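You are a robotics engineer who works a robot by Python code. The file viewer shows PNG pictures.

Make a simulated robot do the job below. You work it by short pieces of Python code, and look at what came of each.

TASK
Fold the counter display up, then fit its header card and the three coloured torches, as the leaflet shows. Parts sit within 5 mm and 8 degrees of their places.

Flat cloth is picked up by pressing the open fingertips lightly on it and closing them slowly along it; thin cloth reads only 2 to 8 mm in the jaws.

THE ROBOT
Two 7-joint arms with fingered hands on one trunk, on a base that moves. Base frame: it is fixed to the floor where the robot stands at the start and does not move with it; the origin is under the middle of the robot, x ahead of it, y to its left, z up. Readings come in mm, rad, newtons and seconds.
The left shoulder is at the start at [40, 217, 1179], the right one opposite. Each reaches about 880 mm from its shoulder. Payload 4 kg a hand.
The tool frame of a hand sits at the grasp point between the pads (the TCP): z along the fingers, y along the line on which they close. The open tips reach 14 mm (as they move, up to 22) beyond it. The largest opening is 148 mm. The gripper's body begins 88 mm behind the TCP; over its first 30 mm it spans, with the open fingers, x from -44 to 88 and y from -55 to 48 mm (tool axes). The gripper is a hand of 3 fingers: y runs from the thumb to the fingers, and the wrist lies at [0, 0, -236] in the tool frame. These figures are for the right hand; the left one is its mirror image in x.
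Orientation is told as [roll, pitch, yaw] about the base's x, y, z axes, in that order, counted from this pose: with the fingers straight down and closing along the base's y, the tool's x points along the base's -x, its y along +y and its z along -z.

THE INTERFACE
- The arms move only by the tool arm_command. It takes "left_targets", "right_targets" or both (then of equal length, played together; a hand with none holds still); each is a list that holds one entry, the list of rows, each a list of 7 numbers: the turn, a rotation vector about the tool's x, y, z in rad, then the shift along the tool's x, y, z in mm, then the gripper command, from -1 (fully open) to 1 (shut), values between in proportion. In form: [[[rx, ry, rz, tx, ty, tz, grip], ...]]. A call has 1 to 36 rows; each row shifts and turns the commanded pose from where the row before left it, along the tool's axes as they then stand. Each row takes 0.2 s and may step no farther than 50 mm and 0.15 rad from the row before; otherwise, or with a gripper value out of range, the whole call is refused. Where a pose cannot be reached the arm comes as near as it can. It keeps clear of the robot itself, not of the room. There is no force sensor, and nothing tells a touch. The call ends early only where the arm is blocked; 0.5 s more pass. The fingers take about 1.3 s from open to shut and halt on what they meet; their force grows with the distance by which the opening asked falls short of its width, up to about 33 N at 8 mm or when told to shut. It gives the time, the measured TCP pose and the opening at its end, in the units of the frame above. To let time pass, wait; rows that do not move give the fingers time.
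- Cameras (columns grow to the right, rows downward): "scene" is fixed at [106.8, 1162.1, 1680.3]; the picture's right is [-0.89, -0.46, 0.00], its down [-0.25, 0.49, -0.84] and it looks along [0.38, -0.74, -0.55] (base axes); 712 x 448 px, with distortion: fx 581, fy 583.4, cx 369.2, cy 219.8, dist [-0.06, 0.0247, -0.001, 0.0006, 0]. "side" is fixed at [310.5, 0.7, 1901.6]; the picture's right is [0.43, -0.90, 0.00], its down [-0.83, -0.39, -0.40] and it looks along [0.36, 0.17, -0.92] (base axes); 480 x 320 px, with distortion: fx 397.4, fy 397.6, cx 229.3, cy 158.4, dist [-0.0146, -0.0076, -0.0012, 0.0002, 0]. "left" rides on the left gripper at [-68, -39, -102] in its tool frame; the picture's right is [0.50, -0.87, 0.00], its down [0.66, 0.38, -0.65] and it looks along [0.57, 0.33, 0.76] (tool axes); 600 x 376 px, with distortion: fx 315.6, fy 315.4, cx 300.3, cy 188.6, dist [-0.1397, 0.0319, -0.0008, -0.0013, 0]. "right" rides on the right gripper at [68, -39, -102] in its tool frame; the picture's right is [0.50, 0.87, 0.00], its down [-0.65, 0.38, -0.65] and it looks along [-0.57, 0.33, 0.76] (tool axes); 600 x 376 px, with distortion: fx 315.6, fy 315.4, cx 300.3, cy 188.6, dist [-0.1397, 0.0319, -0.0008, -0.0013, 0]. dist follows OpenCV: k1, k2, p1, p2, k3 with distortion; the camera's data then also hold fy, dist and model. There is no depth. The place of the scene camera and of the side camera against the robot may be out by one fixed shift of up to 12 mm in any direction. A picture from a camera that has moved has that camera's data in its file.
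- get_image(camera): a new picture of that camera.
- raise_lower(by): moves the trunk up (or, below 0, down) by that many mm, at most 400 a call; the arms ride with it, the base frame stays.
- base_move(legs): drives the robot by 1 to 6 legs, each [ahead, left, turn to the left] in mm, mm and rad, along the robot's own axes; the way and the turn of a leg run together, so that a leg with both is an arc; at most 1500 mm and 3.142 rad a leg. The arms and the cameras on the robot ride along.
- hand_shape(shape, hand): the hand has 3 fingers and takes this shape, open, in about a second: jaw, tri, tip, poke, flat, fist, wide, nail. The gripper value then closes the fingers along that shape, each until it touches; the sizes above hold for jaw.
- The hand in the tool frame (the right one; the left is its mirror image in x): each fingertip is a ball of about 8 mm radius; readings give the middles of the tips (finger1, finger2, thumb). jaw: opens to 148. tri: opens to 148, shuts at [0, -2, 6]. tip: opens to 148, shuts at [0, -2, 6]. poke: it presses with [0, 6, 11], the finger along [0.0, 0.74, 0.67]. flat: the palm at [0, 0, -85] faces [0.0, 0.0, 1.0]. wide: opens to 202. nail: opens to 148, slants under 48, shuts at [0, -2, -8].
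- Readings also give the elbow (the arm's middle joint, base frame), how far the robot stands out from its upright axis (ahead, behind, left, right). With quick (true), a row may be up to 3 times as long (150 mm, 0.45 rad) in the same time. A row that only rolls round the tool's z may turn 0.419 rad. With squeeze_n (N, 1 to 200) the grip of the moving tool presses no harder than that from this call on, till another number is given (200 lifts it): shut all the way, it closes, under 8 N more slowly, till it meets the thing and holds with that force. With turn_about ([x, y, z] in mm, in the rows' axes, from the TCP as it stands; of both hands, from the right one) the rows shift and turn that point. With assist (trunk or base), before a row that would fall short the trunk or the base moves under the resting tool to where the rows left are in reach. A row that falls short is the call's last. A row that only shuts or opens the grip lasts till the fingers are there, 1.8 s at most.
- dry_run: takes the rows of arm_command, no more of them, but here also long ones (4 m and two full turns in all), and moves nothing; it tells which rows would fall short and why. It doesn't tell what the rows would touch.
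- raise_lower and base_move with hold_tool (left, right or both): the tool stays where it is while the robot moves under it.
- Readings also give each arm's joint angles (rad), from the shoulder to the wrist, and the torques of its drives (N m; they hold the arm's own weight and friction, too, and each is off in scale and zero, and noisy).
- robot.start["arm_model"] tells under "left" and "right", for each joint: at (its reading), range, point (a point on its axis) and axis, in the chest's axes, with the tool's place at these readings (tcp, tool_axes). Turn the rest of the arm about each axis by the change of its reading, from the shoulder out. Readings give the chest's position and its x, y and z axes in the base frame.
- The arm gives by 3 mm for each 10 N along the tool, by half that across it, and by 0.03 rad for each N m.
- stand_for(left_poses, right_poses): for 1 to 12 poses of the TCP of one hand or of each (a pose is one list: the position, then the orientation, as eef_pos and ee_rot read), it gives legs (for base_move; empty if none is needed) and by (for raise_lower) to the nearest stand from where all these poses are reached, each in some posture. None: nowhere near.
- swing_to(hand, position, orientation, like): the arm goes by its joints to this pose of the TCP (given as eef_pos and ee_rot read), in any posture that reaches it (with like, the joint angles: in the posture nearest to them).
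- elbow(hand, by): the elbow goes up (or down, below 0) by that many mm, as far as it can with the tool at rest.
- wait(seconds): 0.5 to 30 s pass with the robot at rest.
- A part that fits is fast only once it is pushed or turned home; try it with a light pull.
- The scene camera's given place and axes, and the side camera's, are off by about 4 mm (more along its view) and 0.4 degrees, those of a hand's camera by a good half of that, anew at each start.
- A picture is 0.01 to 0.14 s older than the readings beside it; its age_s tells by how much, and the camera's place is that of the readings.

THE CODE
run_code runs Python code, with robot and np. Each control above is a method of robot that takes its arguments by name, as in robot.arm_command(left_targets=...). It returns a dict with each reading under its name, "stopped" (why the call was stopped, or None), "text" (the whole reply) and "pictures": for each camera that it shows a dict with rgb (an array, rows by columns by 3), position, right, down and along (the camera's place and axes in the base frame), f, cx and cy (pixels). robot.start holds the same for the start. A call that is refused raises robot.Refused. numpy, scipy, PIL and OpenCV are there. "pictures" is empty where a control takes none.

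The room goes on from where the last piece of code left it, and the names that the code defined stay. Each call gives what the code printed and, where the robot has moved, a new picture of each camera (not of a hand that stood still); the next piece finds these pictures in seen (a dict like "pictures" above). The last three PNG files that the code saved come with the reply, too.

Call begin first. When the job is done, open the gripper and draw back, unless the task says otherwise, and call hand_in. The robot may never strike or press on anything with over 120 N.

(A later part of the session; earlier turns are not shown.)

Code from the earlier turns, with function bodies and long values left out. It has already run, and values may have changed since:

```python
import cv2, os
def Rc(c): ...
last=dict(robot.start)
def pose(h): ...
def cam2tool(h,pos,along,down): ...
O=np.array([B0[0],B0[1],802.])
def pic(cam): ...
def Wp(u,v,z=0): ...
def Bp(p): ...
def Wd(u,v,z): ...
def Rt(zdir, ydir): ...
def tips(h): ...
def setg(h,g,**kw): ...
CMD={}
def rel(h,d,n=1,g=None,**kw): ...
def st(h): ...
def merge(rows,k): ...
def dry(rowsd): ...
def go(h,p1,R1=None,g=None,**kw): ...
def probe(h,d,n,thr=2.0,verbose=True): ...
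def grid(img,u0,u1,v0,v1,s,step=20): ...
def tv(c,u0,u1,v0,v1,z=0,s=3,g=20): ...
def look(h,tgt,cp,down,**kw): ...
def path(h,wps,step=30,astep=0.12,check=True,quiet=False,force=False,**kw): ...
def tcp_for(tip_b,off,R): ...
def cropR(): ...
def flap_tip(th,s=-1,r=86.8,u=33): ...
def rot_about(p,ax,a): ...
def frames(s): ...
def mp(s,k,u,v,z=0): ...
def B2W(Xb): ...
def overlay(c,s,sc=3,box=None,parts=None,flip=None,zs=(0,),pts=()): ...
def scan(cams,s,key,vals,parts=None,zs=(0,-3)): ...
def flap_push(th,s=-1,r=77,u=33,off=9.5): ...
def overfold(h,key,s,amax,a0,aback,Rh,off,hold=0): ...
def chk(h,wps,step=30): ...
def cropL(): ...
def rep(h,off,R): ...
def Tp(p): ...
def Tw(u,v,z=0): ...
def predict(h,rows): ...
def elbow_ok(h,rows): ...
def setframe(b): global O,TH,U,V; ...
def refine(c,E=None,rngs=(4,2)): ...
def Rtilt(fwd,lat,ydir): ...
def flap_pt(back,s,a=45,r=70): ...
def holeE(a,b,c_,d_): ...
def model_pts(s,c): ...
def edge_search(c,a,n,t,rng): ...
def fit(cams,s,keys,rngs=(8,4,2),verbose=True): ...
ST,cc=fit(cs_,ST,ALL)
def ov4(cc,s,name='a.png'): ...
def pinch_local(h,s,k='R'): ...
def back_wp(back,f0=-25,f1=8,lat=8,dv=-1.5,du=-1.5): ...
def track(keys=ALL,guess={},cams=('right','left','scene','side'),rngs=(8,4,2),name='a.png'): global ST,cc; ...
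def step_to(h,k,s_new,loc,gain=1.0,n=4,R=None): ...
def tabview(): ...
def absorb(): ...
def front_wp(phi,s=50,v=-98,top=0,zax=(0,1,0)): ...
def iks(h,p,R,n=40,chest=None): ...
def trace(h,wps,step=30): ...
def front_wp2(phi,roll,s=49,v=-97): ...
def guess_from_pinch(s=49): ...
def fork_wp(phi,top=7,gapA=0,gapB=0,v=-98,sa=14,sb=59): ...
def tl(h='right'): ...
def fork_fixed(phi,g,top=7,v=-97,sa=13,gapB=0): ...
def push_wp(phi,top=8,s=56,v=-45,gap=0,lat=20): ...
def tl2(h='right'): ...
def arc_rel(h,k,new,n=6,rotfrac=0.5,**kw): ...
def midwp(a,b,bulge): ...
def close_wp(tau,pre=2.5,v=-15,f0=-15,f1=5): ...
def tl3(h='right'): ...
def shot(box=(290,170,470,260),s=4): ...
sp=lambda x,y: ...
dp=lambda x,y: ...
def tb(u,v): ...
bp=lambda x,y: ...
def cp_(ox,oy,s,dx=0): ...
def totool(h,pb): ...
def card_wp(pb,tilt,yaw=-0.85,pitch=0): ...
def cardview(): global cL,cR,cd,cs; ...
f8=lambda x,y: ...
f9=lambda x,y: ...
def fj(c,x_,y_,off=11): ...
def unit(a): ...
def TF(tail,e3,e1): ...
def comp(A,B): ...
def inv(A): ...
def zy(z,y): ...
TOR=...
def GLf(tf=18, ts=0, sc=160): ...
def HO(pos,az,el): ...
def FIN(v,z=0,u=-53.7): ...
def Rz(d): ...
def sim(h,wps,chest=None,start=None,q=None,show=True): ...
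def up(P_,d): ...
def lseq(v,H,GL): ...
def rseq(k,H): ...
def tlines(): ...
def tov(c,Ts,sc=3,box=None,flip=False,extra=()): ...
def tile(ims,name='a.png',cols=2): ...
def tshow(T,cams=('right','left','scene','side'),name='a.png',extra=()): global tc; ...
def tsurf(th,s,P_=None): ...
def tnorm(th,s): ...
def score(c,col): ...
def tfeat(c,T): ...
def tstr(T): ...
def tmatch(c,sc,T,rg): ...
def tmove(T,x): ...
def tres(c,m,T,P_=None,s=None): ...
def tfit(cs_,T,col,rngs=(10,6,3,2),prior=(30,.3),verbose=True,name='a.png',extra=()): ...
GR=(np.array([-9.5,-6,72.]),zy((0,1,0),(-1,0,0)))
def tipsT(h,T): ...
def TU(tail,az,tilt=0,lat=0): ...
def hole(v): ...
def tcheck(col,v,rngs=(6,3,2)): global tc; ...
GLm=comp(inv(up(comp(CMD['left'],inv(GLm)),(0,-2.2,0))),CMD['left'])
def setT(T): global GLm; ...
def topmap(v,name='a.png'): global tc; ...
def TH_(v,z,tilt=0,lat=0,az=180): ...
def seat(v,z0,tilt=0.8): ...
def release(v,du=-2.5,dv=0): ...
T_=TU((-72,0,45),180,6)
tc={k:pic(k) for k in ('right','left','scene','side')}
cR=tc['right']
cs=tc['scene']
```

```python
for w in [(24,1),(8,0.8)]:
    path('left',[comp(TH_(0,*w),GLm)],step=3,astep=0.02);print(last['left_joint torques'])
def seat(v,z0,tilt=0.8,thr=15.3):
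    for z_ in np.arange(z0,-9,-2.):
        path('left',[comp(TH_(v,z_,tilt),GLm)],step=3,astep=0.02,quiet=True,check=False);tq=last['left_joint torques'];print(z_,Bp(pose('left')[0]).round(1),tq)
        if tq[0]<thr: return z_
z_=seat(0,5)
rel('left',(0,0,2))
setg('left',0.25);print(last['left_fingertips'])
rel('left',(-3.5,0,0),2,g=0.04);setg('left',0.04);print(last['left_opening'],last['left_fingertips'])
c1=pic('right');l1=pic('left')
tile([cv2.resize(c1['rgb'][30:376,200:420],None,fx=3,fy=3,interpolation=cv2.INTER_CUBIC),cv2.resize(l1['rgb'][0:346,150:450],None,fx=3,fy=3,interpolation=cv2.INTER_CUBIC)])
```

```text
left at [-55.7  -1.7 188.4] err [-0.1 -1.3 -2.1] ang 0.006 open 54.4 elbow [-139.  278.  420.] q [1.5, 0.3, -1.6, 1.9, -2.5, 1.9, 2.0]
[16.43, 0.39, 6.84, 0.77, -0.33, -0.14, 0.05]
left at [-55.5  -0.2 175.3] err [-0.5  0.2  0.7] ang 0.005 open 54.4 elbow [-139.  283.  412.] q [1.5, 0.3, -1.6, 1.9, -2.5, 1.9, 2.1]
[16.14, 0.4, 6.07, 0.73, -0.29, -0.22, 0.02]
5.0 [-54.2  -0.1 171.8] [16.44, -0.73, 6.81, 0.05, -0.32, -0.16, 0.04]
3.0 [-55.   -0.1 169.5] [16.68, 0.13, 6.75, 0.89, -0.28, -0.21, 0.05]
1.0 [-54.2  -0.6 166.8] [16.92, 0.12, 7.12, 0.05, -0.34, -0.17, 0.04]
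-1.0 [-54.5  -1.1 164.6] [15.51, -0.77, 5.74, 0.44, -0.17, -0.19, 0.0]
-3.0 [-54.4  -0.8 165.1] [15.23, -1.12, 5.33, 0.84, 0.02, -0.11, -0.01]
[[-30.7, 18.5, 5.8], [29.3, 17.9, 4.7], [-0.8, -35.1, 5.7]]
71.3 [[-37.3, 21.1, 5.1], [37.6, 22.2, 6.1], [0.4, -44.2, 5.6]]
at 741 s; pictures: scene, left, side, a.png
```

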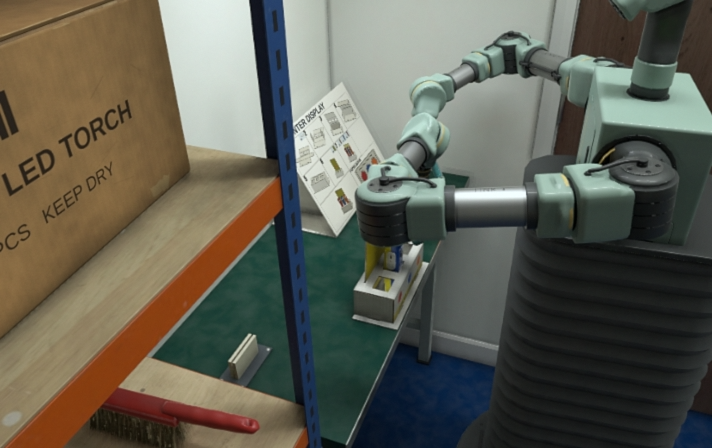

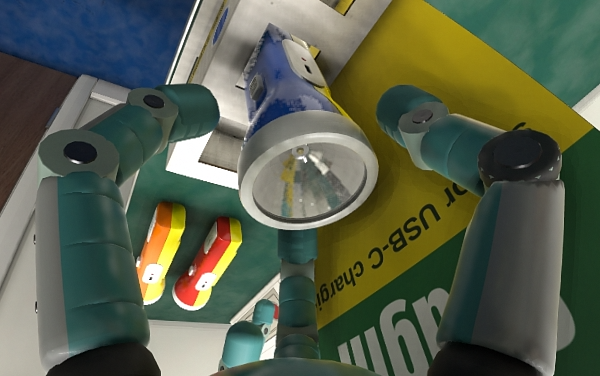

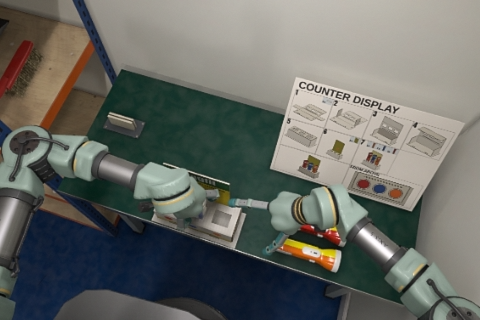

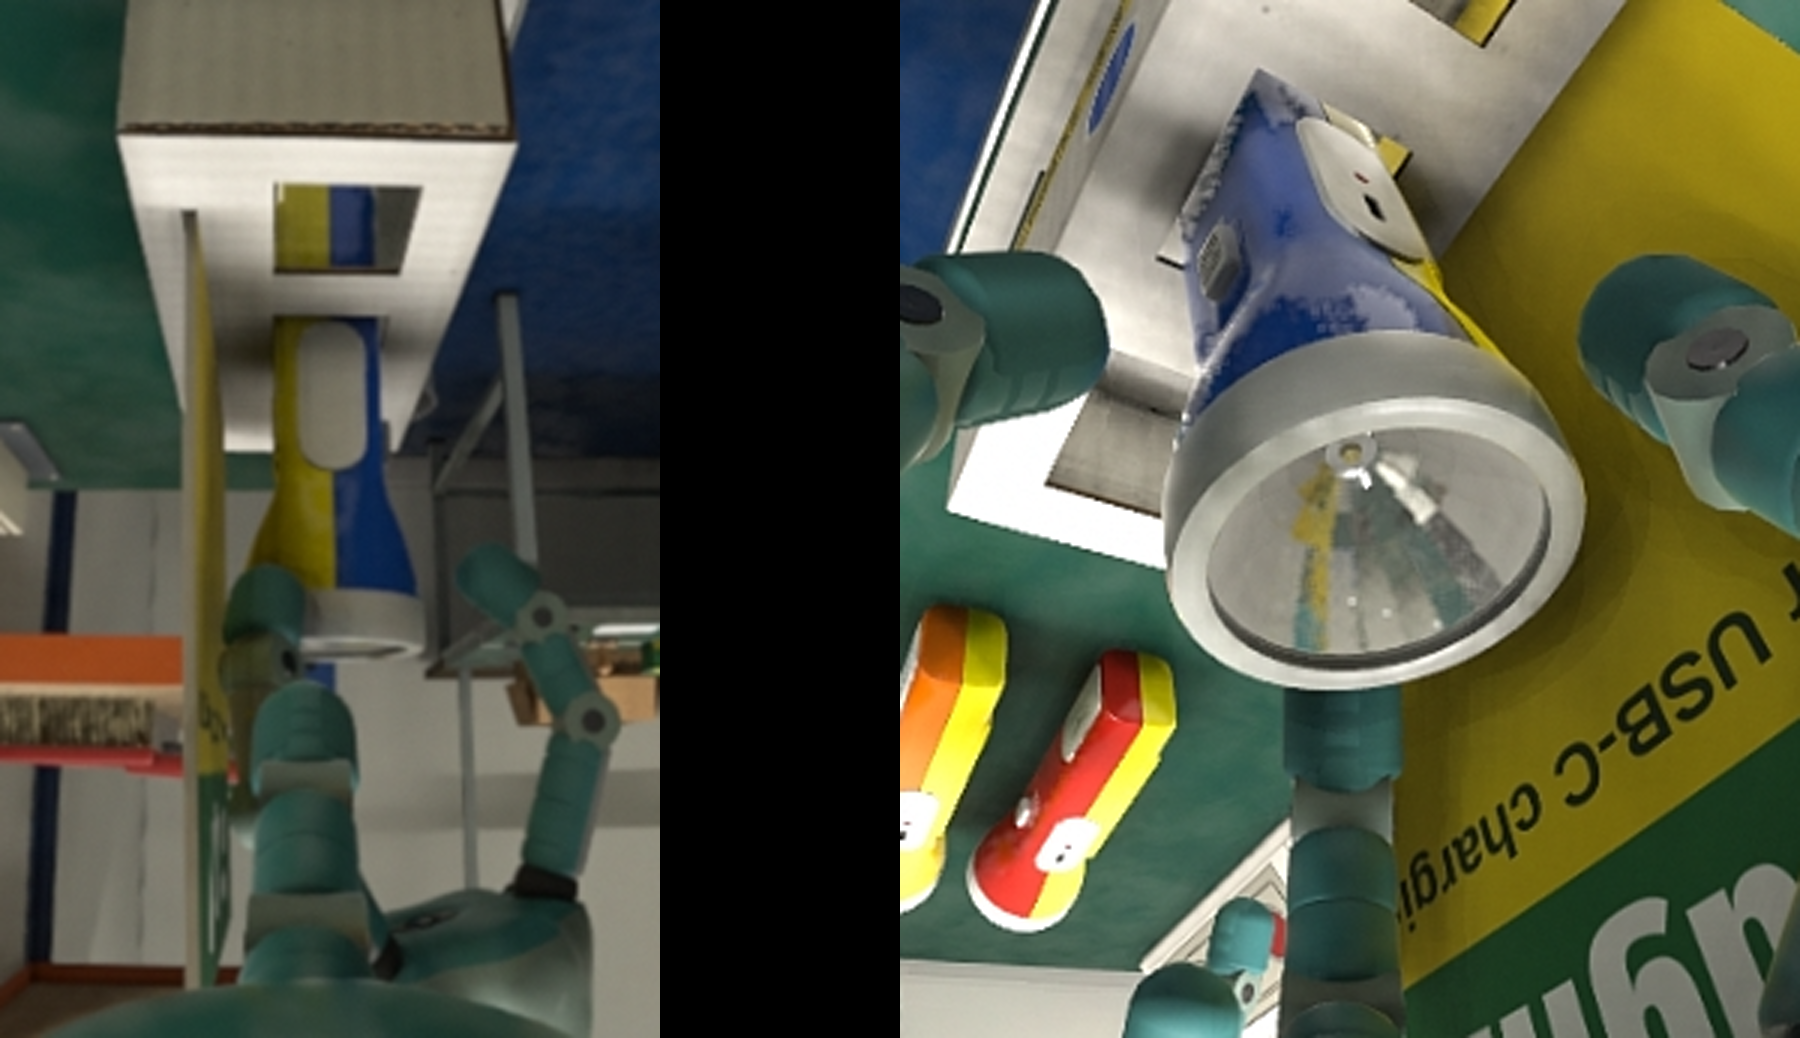

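```python
rel('left',(-3,0,28),6)
c1=pic('right');l1=pic('left')
tile([cv2.resize(c1['rgb'][30:376,200:420],None,fx=3,fy=3,interpolation=cv2.INTER_CUBIC),cv2.resize(l1['rgb'][0:346,150:450],None,fx=3,fy=3,interpolation=cv2.INTER_CUBIC)])
```

```text
at 742 s; pictures: scene, left, side, a.png
```

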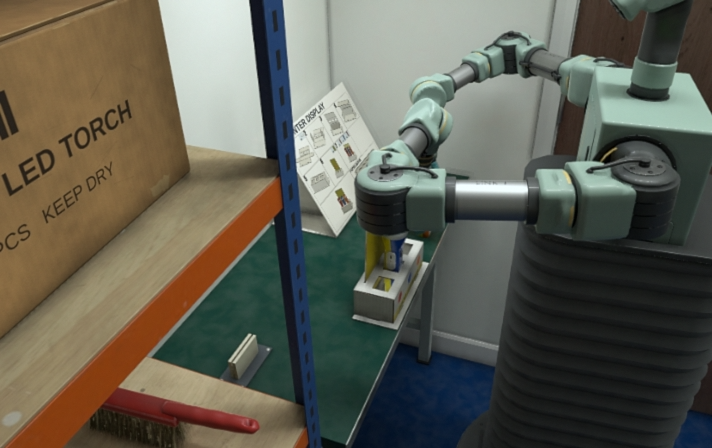

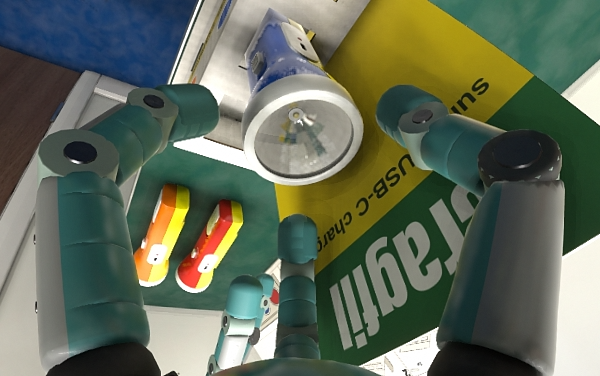

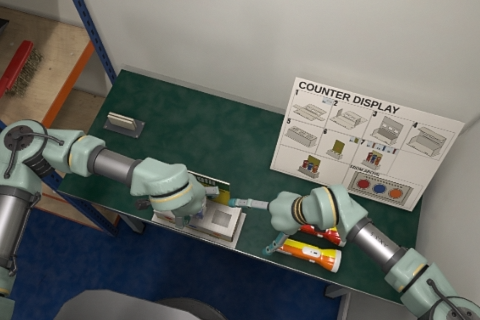

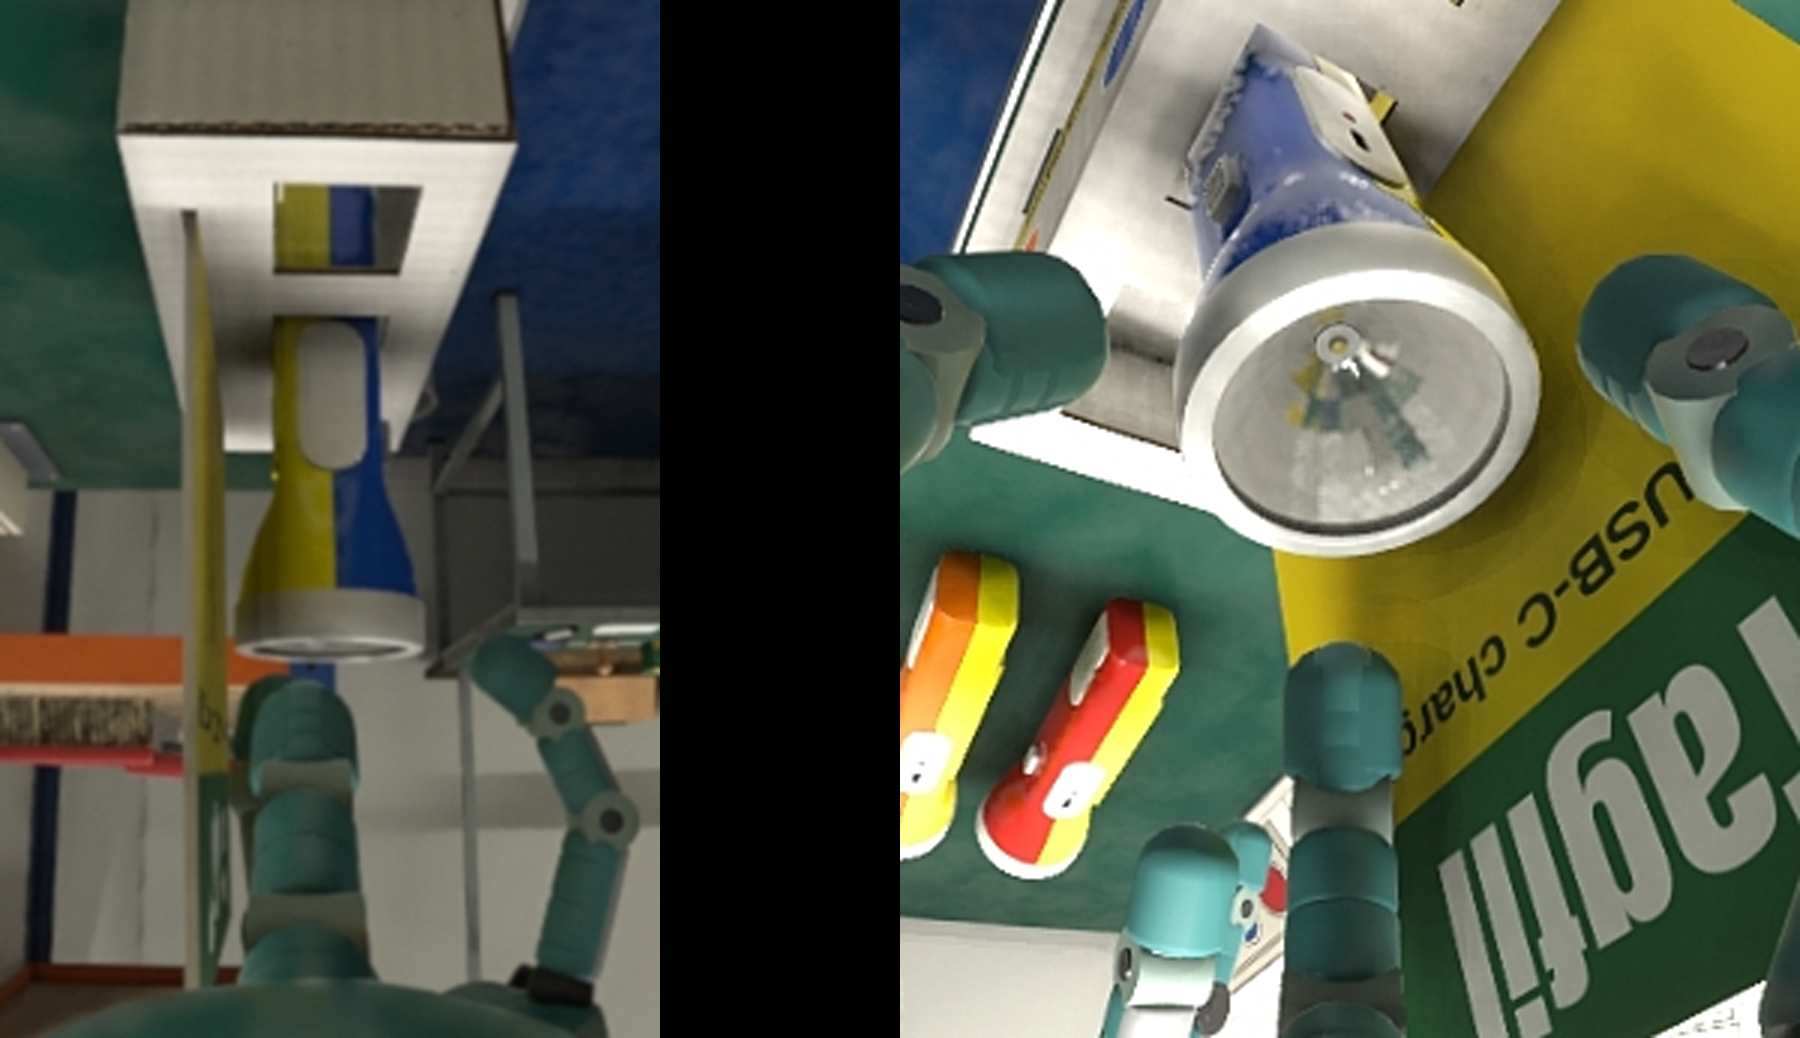

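```python
rel('left',(-10,0,25),3)
Rp=GLf(12)[1];Rp=FIN(0)[1]@Rp
print([Bp(O+Rp@np.array(t)).round(1) for t in [[-71,41,6],[71,41,6],[0,-82,6]]])
wl=[(Wp(-160,0,220),Rp),(Wp(-160,0,16),Rp),(Wp(-125,0,16),Rp)]
sim('left',wl);chk('left',wl)
tc={k:pic(k) for k in ('right','left','scene','side')}
Tb=tfit(list(tc.values()),TU((-53,0,0),180),'blue',rngs=(6,3,2),prior=(3,.05))
```

```text
[array([-78.9,  -0.8, -22.9]), array([ 42. , -70.6,   2.8]), array([40.7, 71.4,  2.5])]
   [-160.    0.  220.] q [1.6, 0.2, -1.5, 2.3, -2.5, 2.1, 2.3] m 0.24 e 0 elbow [-148.  246.  434.] cl 198
   [-160.    0.   16.] q [1.2, 0.2, -1.9, 2.1, -2.8, 1.8, 2.4] m 0.03 e 0 elbow [-176.  248.  302.] cl 206
   [-125.   -0.   16.] q [1.2, 0.2, -1.8, 2.0, -2.8, 1.7, 2.3] m 0.10 e 0 elbow [-174.  251.  307.] cl 212
left pred q [ 1.22  0.24 -1.83  1.97 -2.76  1.72  2.29] elbow [-174.  251.  308.] wrist [-191.  -21.  247.] dry True
n [68, 28, 64, 6] med res 0.42 tail [-53.9   3.3   0.9] head [-54.   -1.2 173.3] e1 [-1.   -0.01 -0.  ]
at 743 s; pictures: scene, left, side, a.png
```

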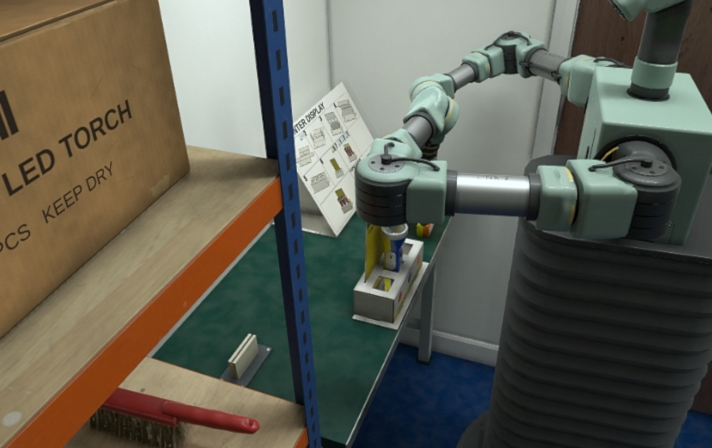

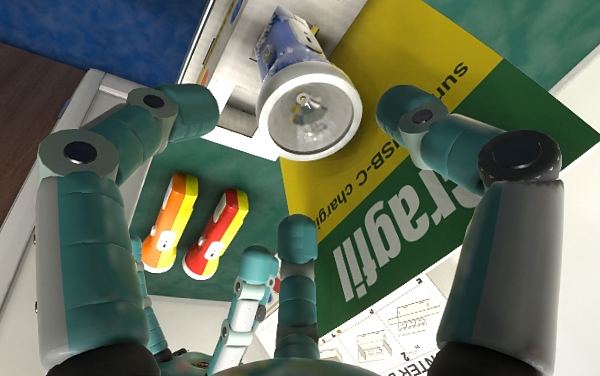

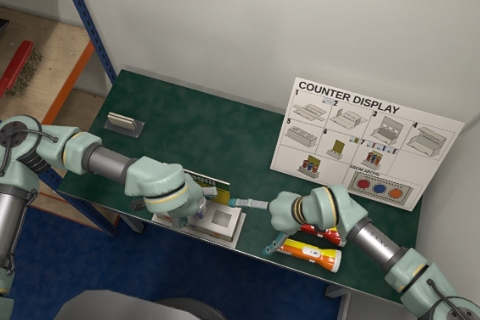

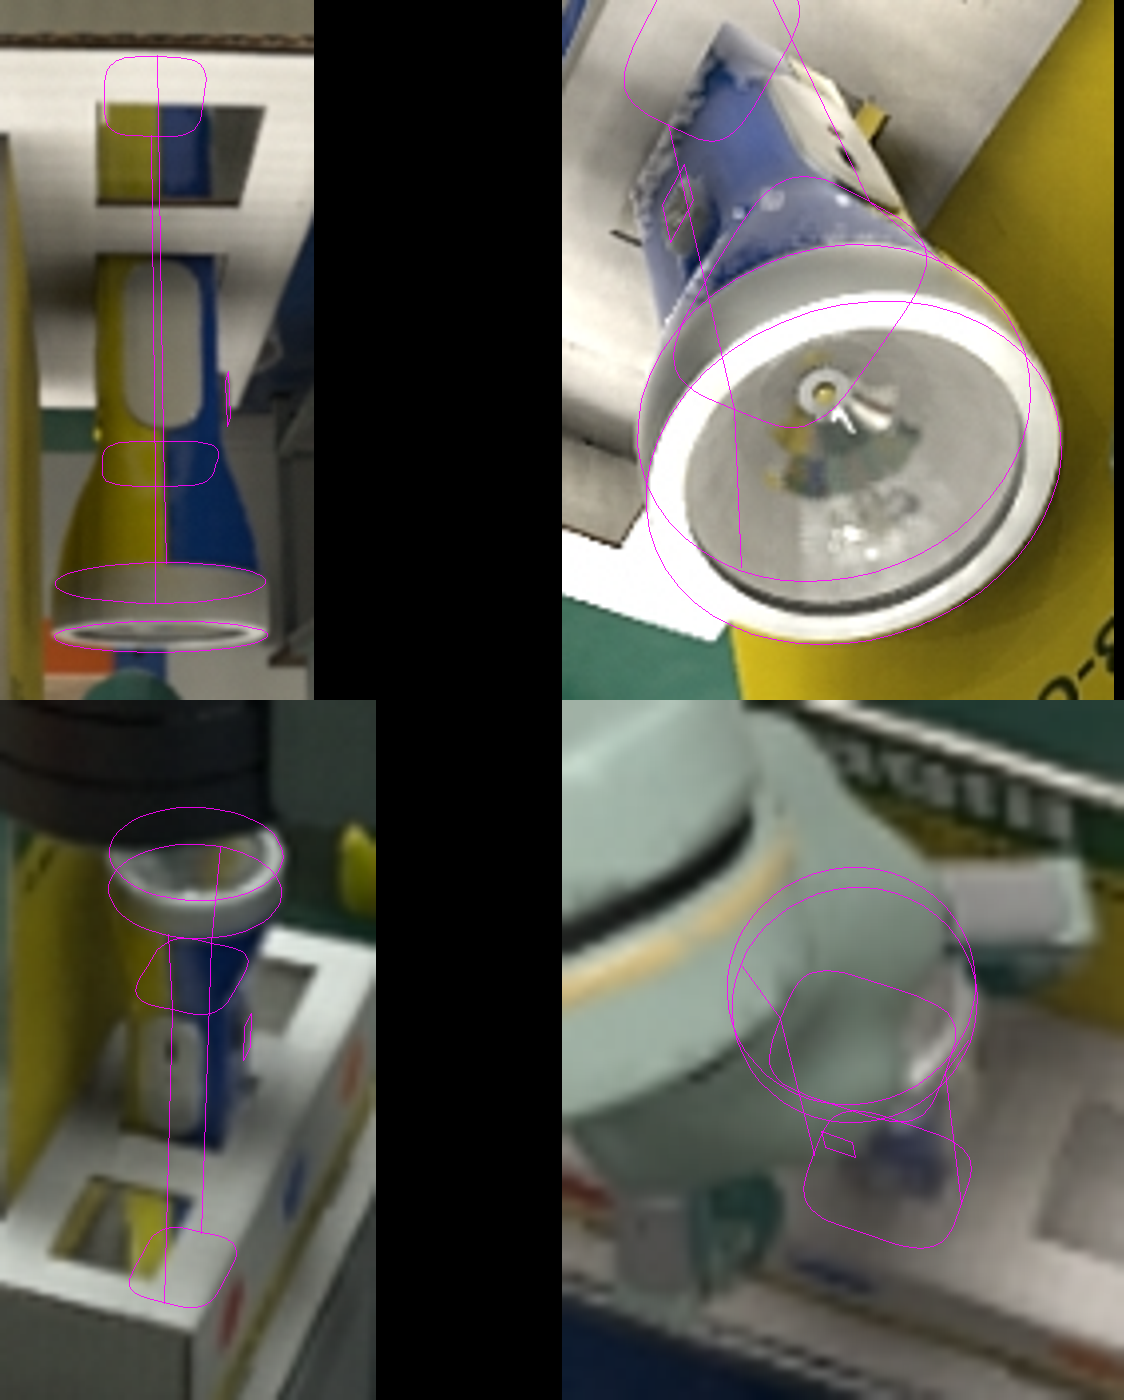

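```python
Rp=FIN(0)[1]@GLf(8)[1]
path('left',[(Wp(-160,0,222),Rp),(Wp(-160,0,150),Rp,-1),(Wp(-158,0,19),Rp,-1)],step=20)
print(np.round(tips('left'),1))
path('left',[(Wp(-143,0,19),Rp)],step=4);c1=pic('left')
track(['du','dv','yaw'],rngs=(4,2),name=None)
path('left',[(Wp(-133,0,19),Rp)],step=2);print(last['left_joint torques'])
track(['du','dv','yaw'],guess=dict(du=8),rngs=(8,4,2))
```

```text
left at [-160.4   -1.6   17. ] err [-2.4 -1.6 -2. ] ang 0.004 open 144.9 elbow [-157.  273.  300.] q [1.2, 0.2, -1.8, 2.1, -2.7, 1.8, 2.3]
[[-239.8   -1.9    0.1]
 [-118.6  -72.7   16.9]
 [-119.8   69.4   17.4]]
left at [-144.6   -0.5   19.3] err [-1.6 -0.5  0.3] ang 0.005 open 144.9 elbow [-158.  276.  302.] q [1.2, 0.2, -1.8, 2.0, -2.7, 1.8, 2.3]
{'du': 0.1, 'dv': -0.2, 'yaw': 0.0}
{'right': ['base:0/12', 'top:86/89', 'R:38/42'], 'left': ['base:58/62', 'top:41/42'], 'scene': ['base:46/46', 'top:36/43', 'front:6/6', 'L:6/6'], 'side': ['base:33/49', 'top:117/122', 'front:8/8']}
left at [-135.2   -1.4   20.6] err [-2.2 -1.4  1.6] ang 0.003 open 146.9 elbow [-157.  277.  304.] q [1.2, 0.2, -1.8, 2.0, -2.7, 1.8, 2.2]
[14.69, 0.26, 6.09, 1.72, -0.3, -0.21, 0.0]
{'du': 4.9, 'dv': -0.4, 'yaw': 0.1}
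{'right': ['base:11/11', 'top:76/92', 'R:41/42'], 'left': ['base:65/66', 'top:46/48'], 'scene': ['base:46/46', 'top:44/52', 'front:7/8', 'L:8/8'], 'side': ['base:47/52', 'top:116/120', 'front:2/2']}
at 750 s; pictures: scene, left, side, a.png
```

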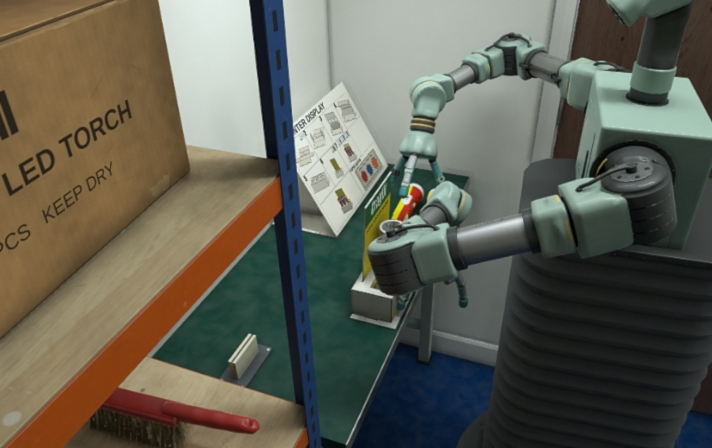

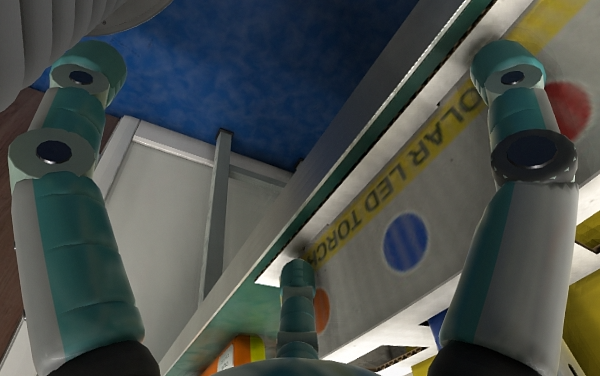

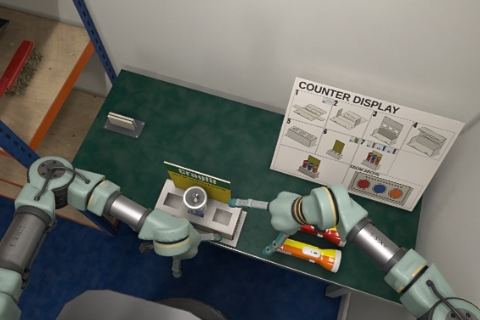

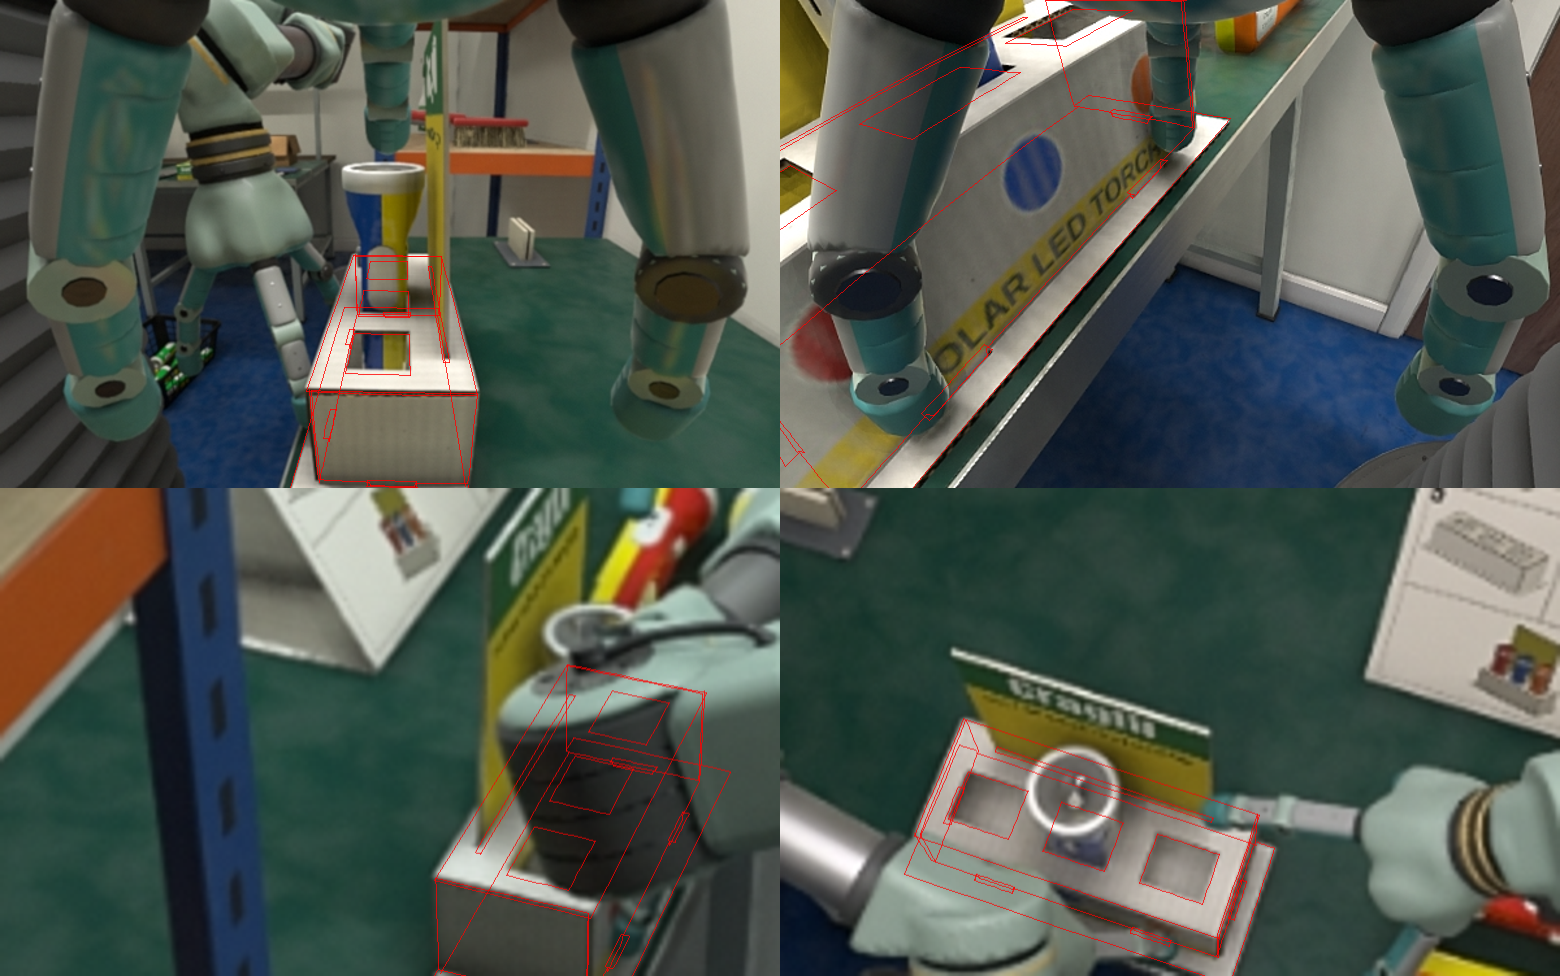

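```python
path('left',[(Wp(-118,0,19),Rp)],step=2);print(last['left_joint torques'])
path('left',[(Wp(-150,0,21),Rp)],step=8)
path('left',[(Wp(-150,10,150),Rp)],step=25)
track(['du','dv','yaw'],guess=dict(du=20),rngs=(8,4,2))
TORw=dict(TOR);absorb()
tc={k:pic(k) for k in ('right','left','scene','side')}
Tb=tfit(list(tc.values()),TU((-53.8,0,0),180),'blue',rngs=(6,3,2),prior=(3,.05),name='b.png')
```

```text
left at [-118.6   -1.5   18.4] err [-0.6 -1.5 -0.6] ang 0.003 open 146.7 elbow [-157.  275.  306.] q [1.2, 0.2, -1.8, 1.9, -2.7, 1.7, 2.2]
[15.52, -1.03, 5.92, 1.99, -0.44, -0.13, -0.01]
left at [-152.3    0.1   21.9] err [-2.3  0.1  0.9] ang 0.003 open 146.4 elbow [-159.  271.  301.] q [1.2, 0.2, -1.8, 2.0, -2.7, 1.8, 2.3]
left at [-148.9    9.8  148.9] err [ 1.1 -0.2 -1.1] ang 0.003 open 146.4 elbow [-140.  285.  389.] q [1.5, 0.3, -1.6, 2.2, -2.5, 2.0, 2.3]
{'du': 21.3, 'dv': 0.0, 'yaw': 0.1}
{'right': ['base:18/19', 'top:69/92', 'R:39/41'], 'left': ['base:64/64', 'top:132/142', 'front:14/14'], 'scene': ['base:104/104', 'top:95/99', 'front:14/15', 'L:15/15'], 'side': ['base:50/57', 'top:96/101', 'front:1/1']}
frame: table coords [  4.3 -22.9   0. ] yaw -0.37
n [66, 44, 18, 21] med res 0.35 tail [-55.4   3.6   0.6] head [-55.    0.9 173.1] e1 [-1. -0.  0.]
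at 756 s; pictures: scene, left, side, a.png, b.png
```

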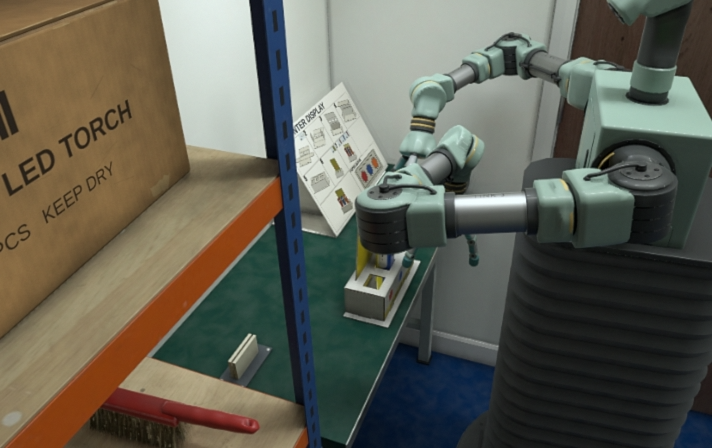

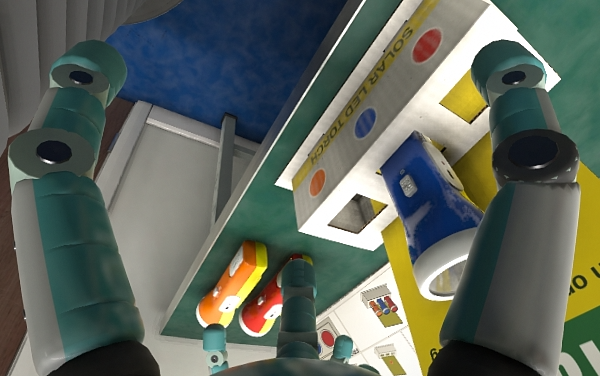

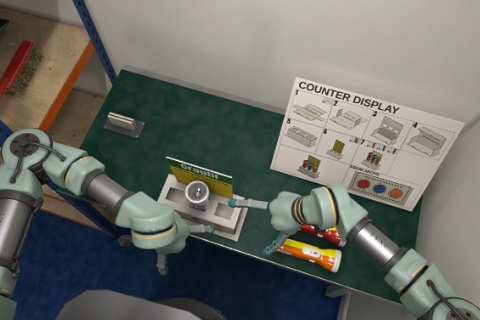

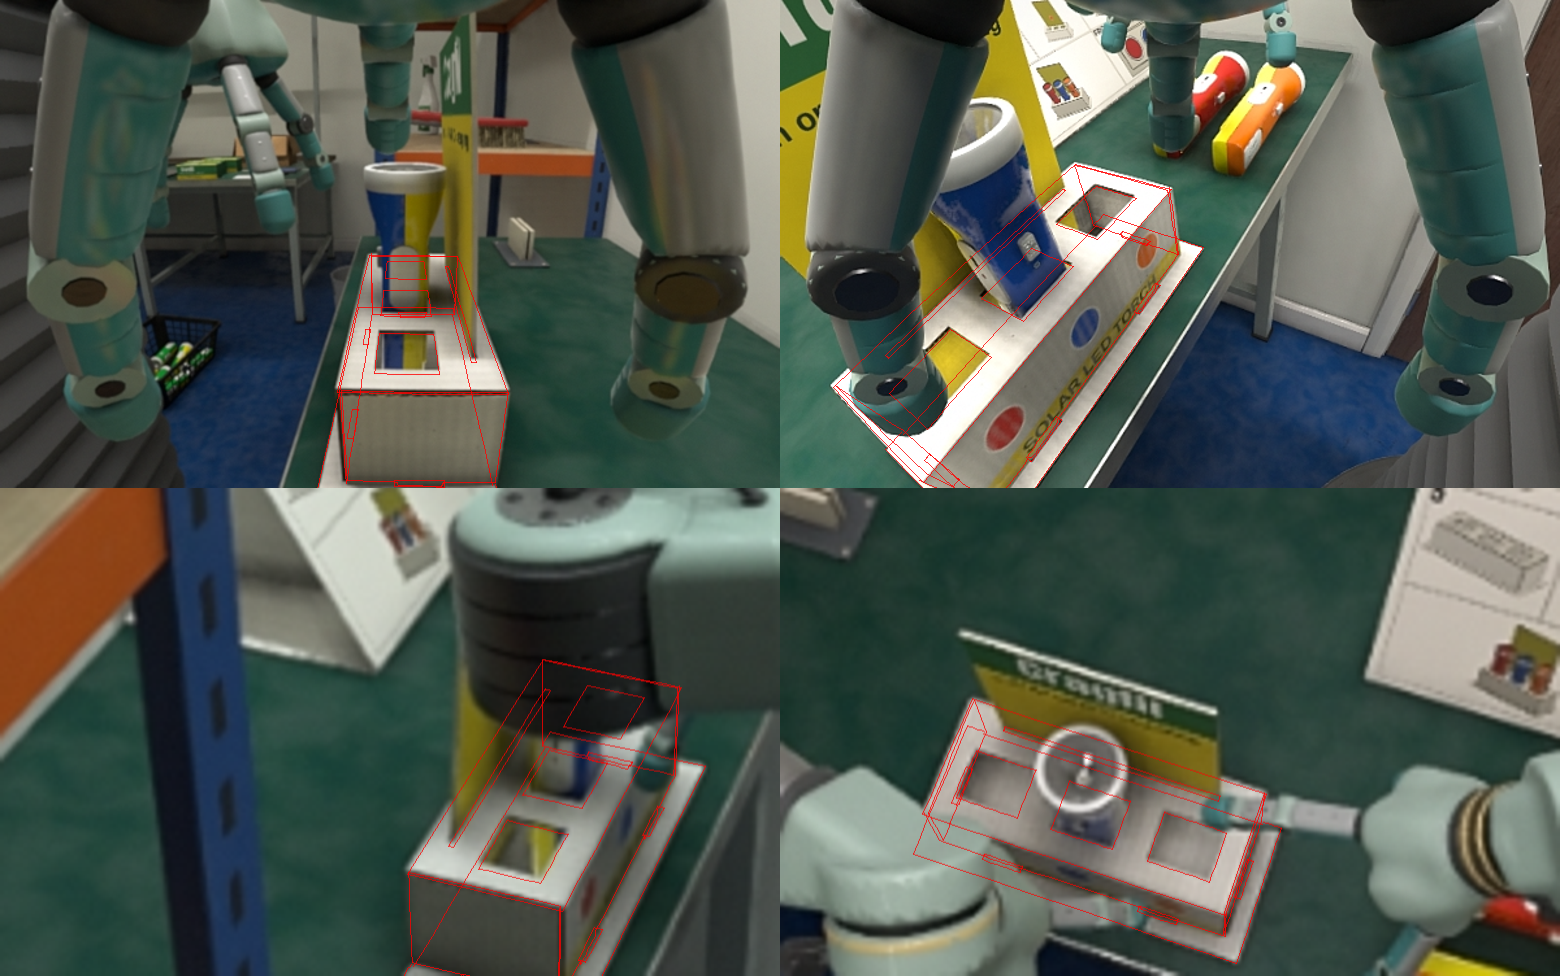

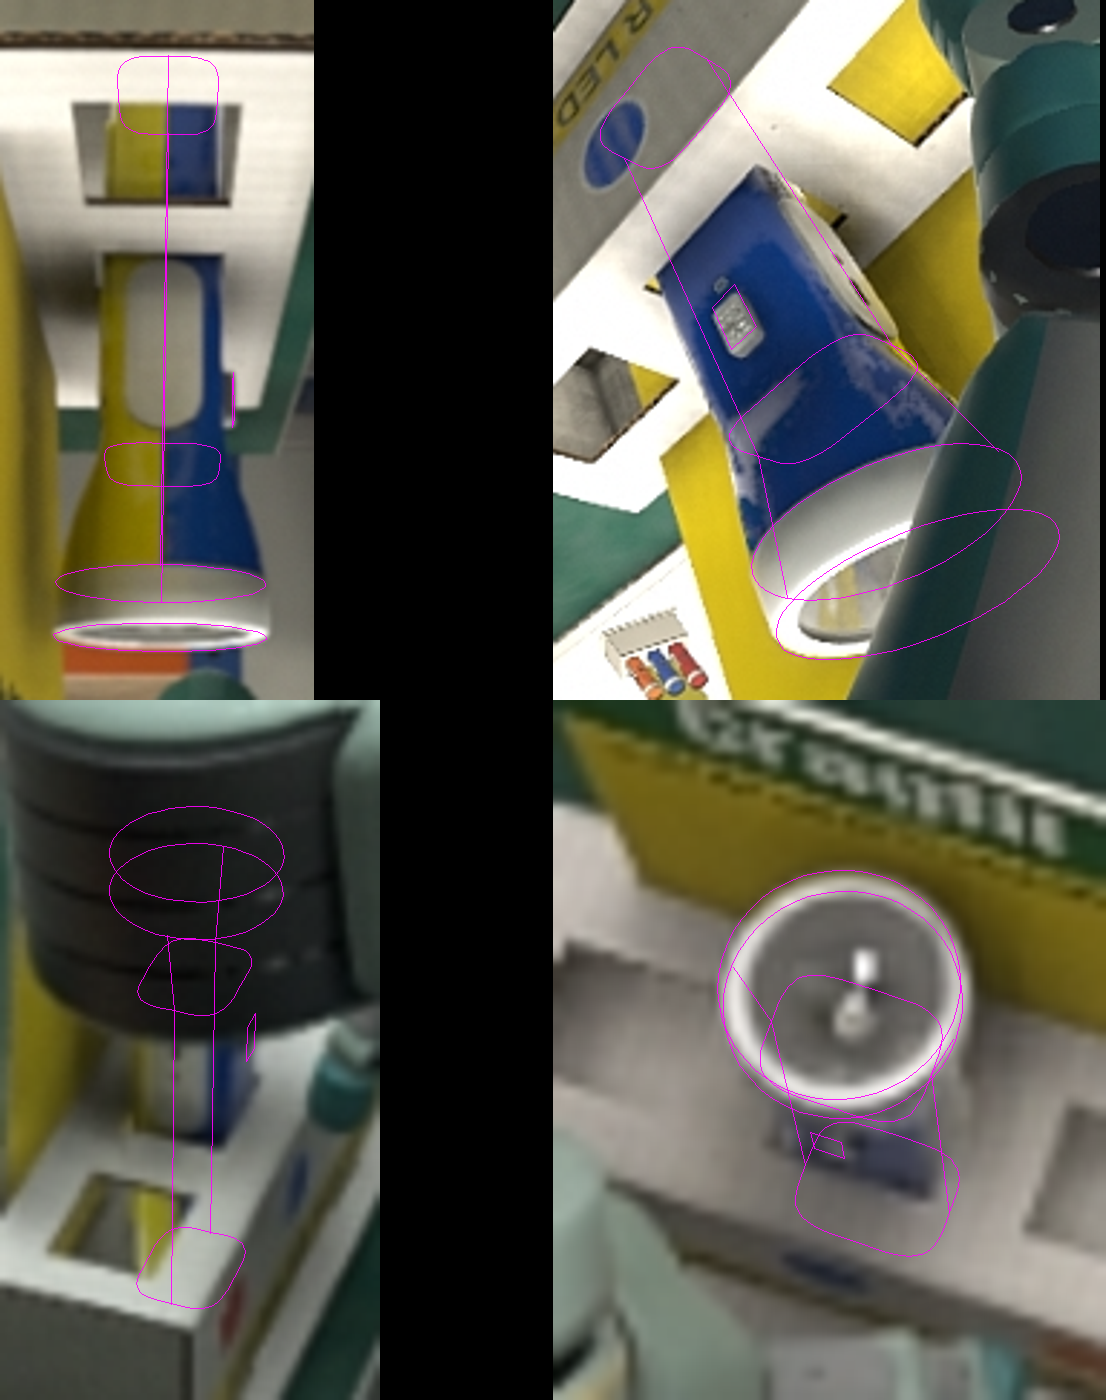

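```python
H0=HO((-12,-195,265),110,45)
GLo=GLf(18,-8,155.5)
g=comp(TOR['orange'],GR);gl=comp(H0,GLo);pre=(gl[0]-80*gl[1][:,2],gl[1])
print('left');sim('left',[(Wp(-160,10,330),Rp),(Wp(-110,10,380),Rt((0,0,-1),(-1,0,0))),(Wp(-70,0,385),Rt((0,-0.3,-1),(0,1,0))),pre,gl]+[comp(T,GLo) for T in [up(H0,(-110,10,0)),TU((-160,-90,160),25),TU((-160,-80,150),75),TU((-150,-75,140),125),TU((-140,-72,120),180,4),TU((-53.8,-70.5,80),180,3),TU((-53.8,-70.5,0),180,1)]])
print('right');sim('right',[(Wp(-30,-200,190),Rt((0,0.1,-1),(-1,0,0))),(Wp(-30,-250,190),Rt((0,0,-1),(0,-1,0))),up(g,(0,0,90)),g,up(g,(0,0,120)),(Wp(-20,-265,170),Rt((0,0,-1),(0,-1,0))),(Wp(-10,-250,220),Rt((0,0,-1),(-1,-.3,0))),(Wp(-10,-235,255),Rt((0,0,-1),(-1,-.3,0))),comp(H0,GR)])
for cp in [(-50,-340,205),(-20,-330,220),(-40,-325,240)]:
    pv,Rv=cam2tool('right',Wp(*cp),Wp(-56,-70,90)-Wp(*cp),Wd(0,0,1));print([Bp(pv+Rv@np.array(t)).round() for t in [[-71,41,6],[71,41,6],[0,-82,6]]]);sim('right',[(pv,Rv)])
```

```text
left
   [-160.   10.  330.] q [1.8, 0.3, -1.4, 2.1, -2.1, 2.1, 2.1] m 0.31 e 0 elbow [-162.  263.  520.] cl 191
   [-110.   10.  380.] q [2.0, 0.3, -1.5, 1.7, -1.9, 2.1, 0.7] m 0.49 e 0 elbow [-179.  254.  576.] cl 194
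   [-70.  -0. 385.] q [1.9, 0.4, -1.5, 1.6, -1.7, 1.8, -0.9] m 0.68 e 0 elbow [-181.  292.  550.] cl 178
   [-22. -62. 369.] q [1.5, 0.4, -1.2, 1.6, -1.5, 1.3, -1.2] m 0.82 e 0 elbow [-172.  316.  408.] cl 151
   [ -25. -127.  323.] q [1.4, 0.3, -1.2, 1.5, -1.6, 1.2, -1.1] m 0.70 e 0 elbow [-157.  270.  382.] cl 168
   [-135. -117.  323.] q [1.4, 0.4, -1.2, 2.0, -1.8, 1.1, -0.7] m 0.48 e 0 elbow [-175.  315.  375.] cl 156
   [-159.  -89.  321.] q [1.8, 0.2, -1.5, 1.7, -1.6, 1.7, -0.7] m 0.53 e 0 elbow [-151.  221.  513.] cl 163
   [-160.  -78.  311.] q [1.8, 0.3, -1.4, 2.0, -1.9, 1.6, 0.5] m 0.48 e 0 elbow [-157.  256.  506.] cl 200
   [-152.  -74.  301.] q [1.8, 0.2, -1.5, 2.1, -2.2, 1.8, 1.5] m 0.39 e 0 elbow [-153.  218.  522.] cl 204
   [-153.  -73.  281.] q [1.8, -0.1, -1.6, 2.0, -2.4, 2.1, 2.3] m 0.34 e 0 elbow [-150.  139.  524.] cl 253
   [-64. -71. 241.] q [1.7, -0.0, -1.7, 1.8, -2.4, 2.0, 2.1] m 0.37 e 0 elbow [-142.  153.  490.] cl 296
   [-58. -71. 161.] q [1.6, -0.0, -1.7, 1.7, -2.5, 1.9, 2.1] m 0.35 e 0 elbow [-138.  150.  432.] cl 296
right
   [ -30. -200.  190.] q [1.8, 0.8, -1.9, 1.8, -1.8, 1.5, 0.7] m 0.62 e 0 elbow [-174. -475.  488.] cl -516
   [ -30. -250.  190.] q [1.9, 0.8, -2.1, 1.8, -1.8, 1.5, -0.9] m 0.44 e 0 elbow [-187. -484.  515.] cl -484
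   [ -68. -296.  118.] q [1.9, 0.8, -2.3, 2.0, -1.9, 1.2, -2.4] m 0.22 e 0 elbow [-200. -505.  500.] cl -505
   [ -68. -296.   28.] q [1.7, 0.8, -2.4, 1.8, -2.0, 1.1, -2.3] m 0.21 e 0 elbow [-180. -489.  443.] cl -498
   [ -68. -296.  148.] q [2.0, 0.8, -2.3, 2.0, -1.9, 1.3, -2.4] m 0.21 e 0 elbow [-208. -508.  518.] cl -508
   [ -20. -265.  170.] q [1.9, 0.8, -2.2, 1.8, -1.8, 1.4, -1.0] m 0.25 e 0 elbow [-187. -487.  505.] cl -505
   [ -10. -250.  220.] q [1.9, 0.8, -2.0, 1.7, -1.8, 1.6, 0.2] m 0.43 e 0 elbow [-185. -479.  519.] cl -486
   [ -10. -235.  255.] q [2.0, 0.7, -2.0, 1.7, -1.8, 1.6, 0.2] m 0.54 e 0 elbow [-184. -469.  538.] cl -469
   [ -12. -195.  265.] q [1.7, 0.9, -1.7, 1.4, -1.2, 1.6, -0.3] m 0.62 e 0 elbow [-197. -510.  452.] cl -510
[array([ -55., -147.,  179.]), array([-123., -259.,  125.]), array([  19., -256.,  125.])]
   [ -53. -223.  148.] q [1.6, 1.0, -1.8, 1.9, -1.6, 1.2, 1.0] m 0.62 e 0 elbow [-235. -547.  423.] cl -547
[array([ -47., -141.,  183.]), array([-101., -263.,  135.]), array([  39., -243.,  135.])]
   [ -36. -218.  157.] q [1.6, 0.9, -1.8, 1.8, -1.6, 1.3, 0.8] m 0.67 e 0 elbow [-212. -526.  434.] cl -530
[array([ -52., -137.,  189.]), array([-116., -258.,  150.]), array([  26., -249.,  150.])]
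   [ -47. -217.  169.] q [1.7, 0.9, -1.8, 1.9, -1.7, 1.3, 1.0] m 0.62 e 0 elbow [-213. -527.  447.] cl -531
at 756 s; pictures: none, as the robot has not moved
```

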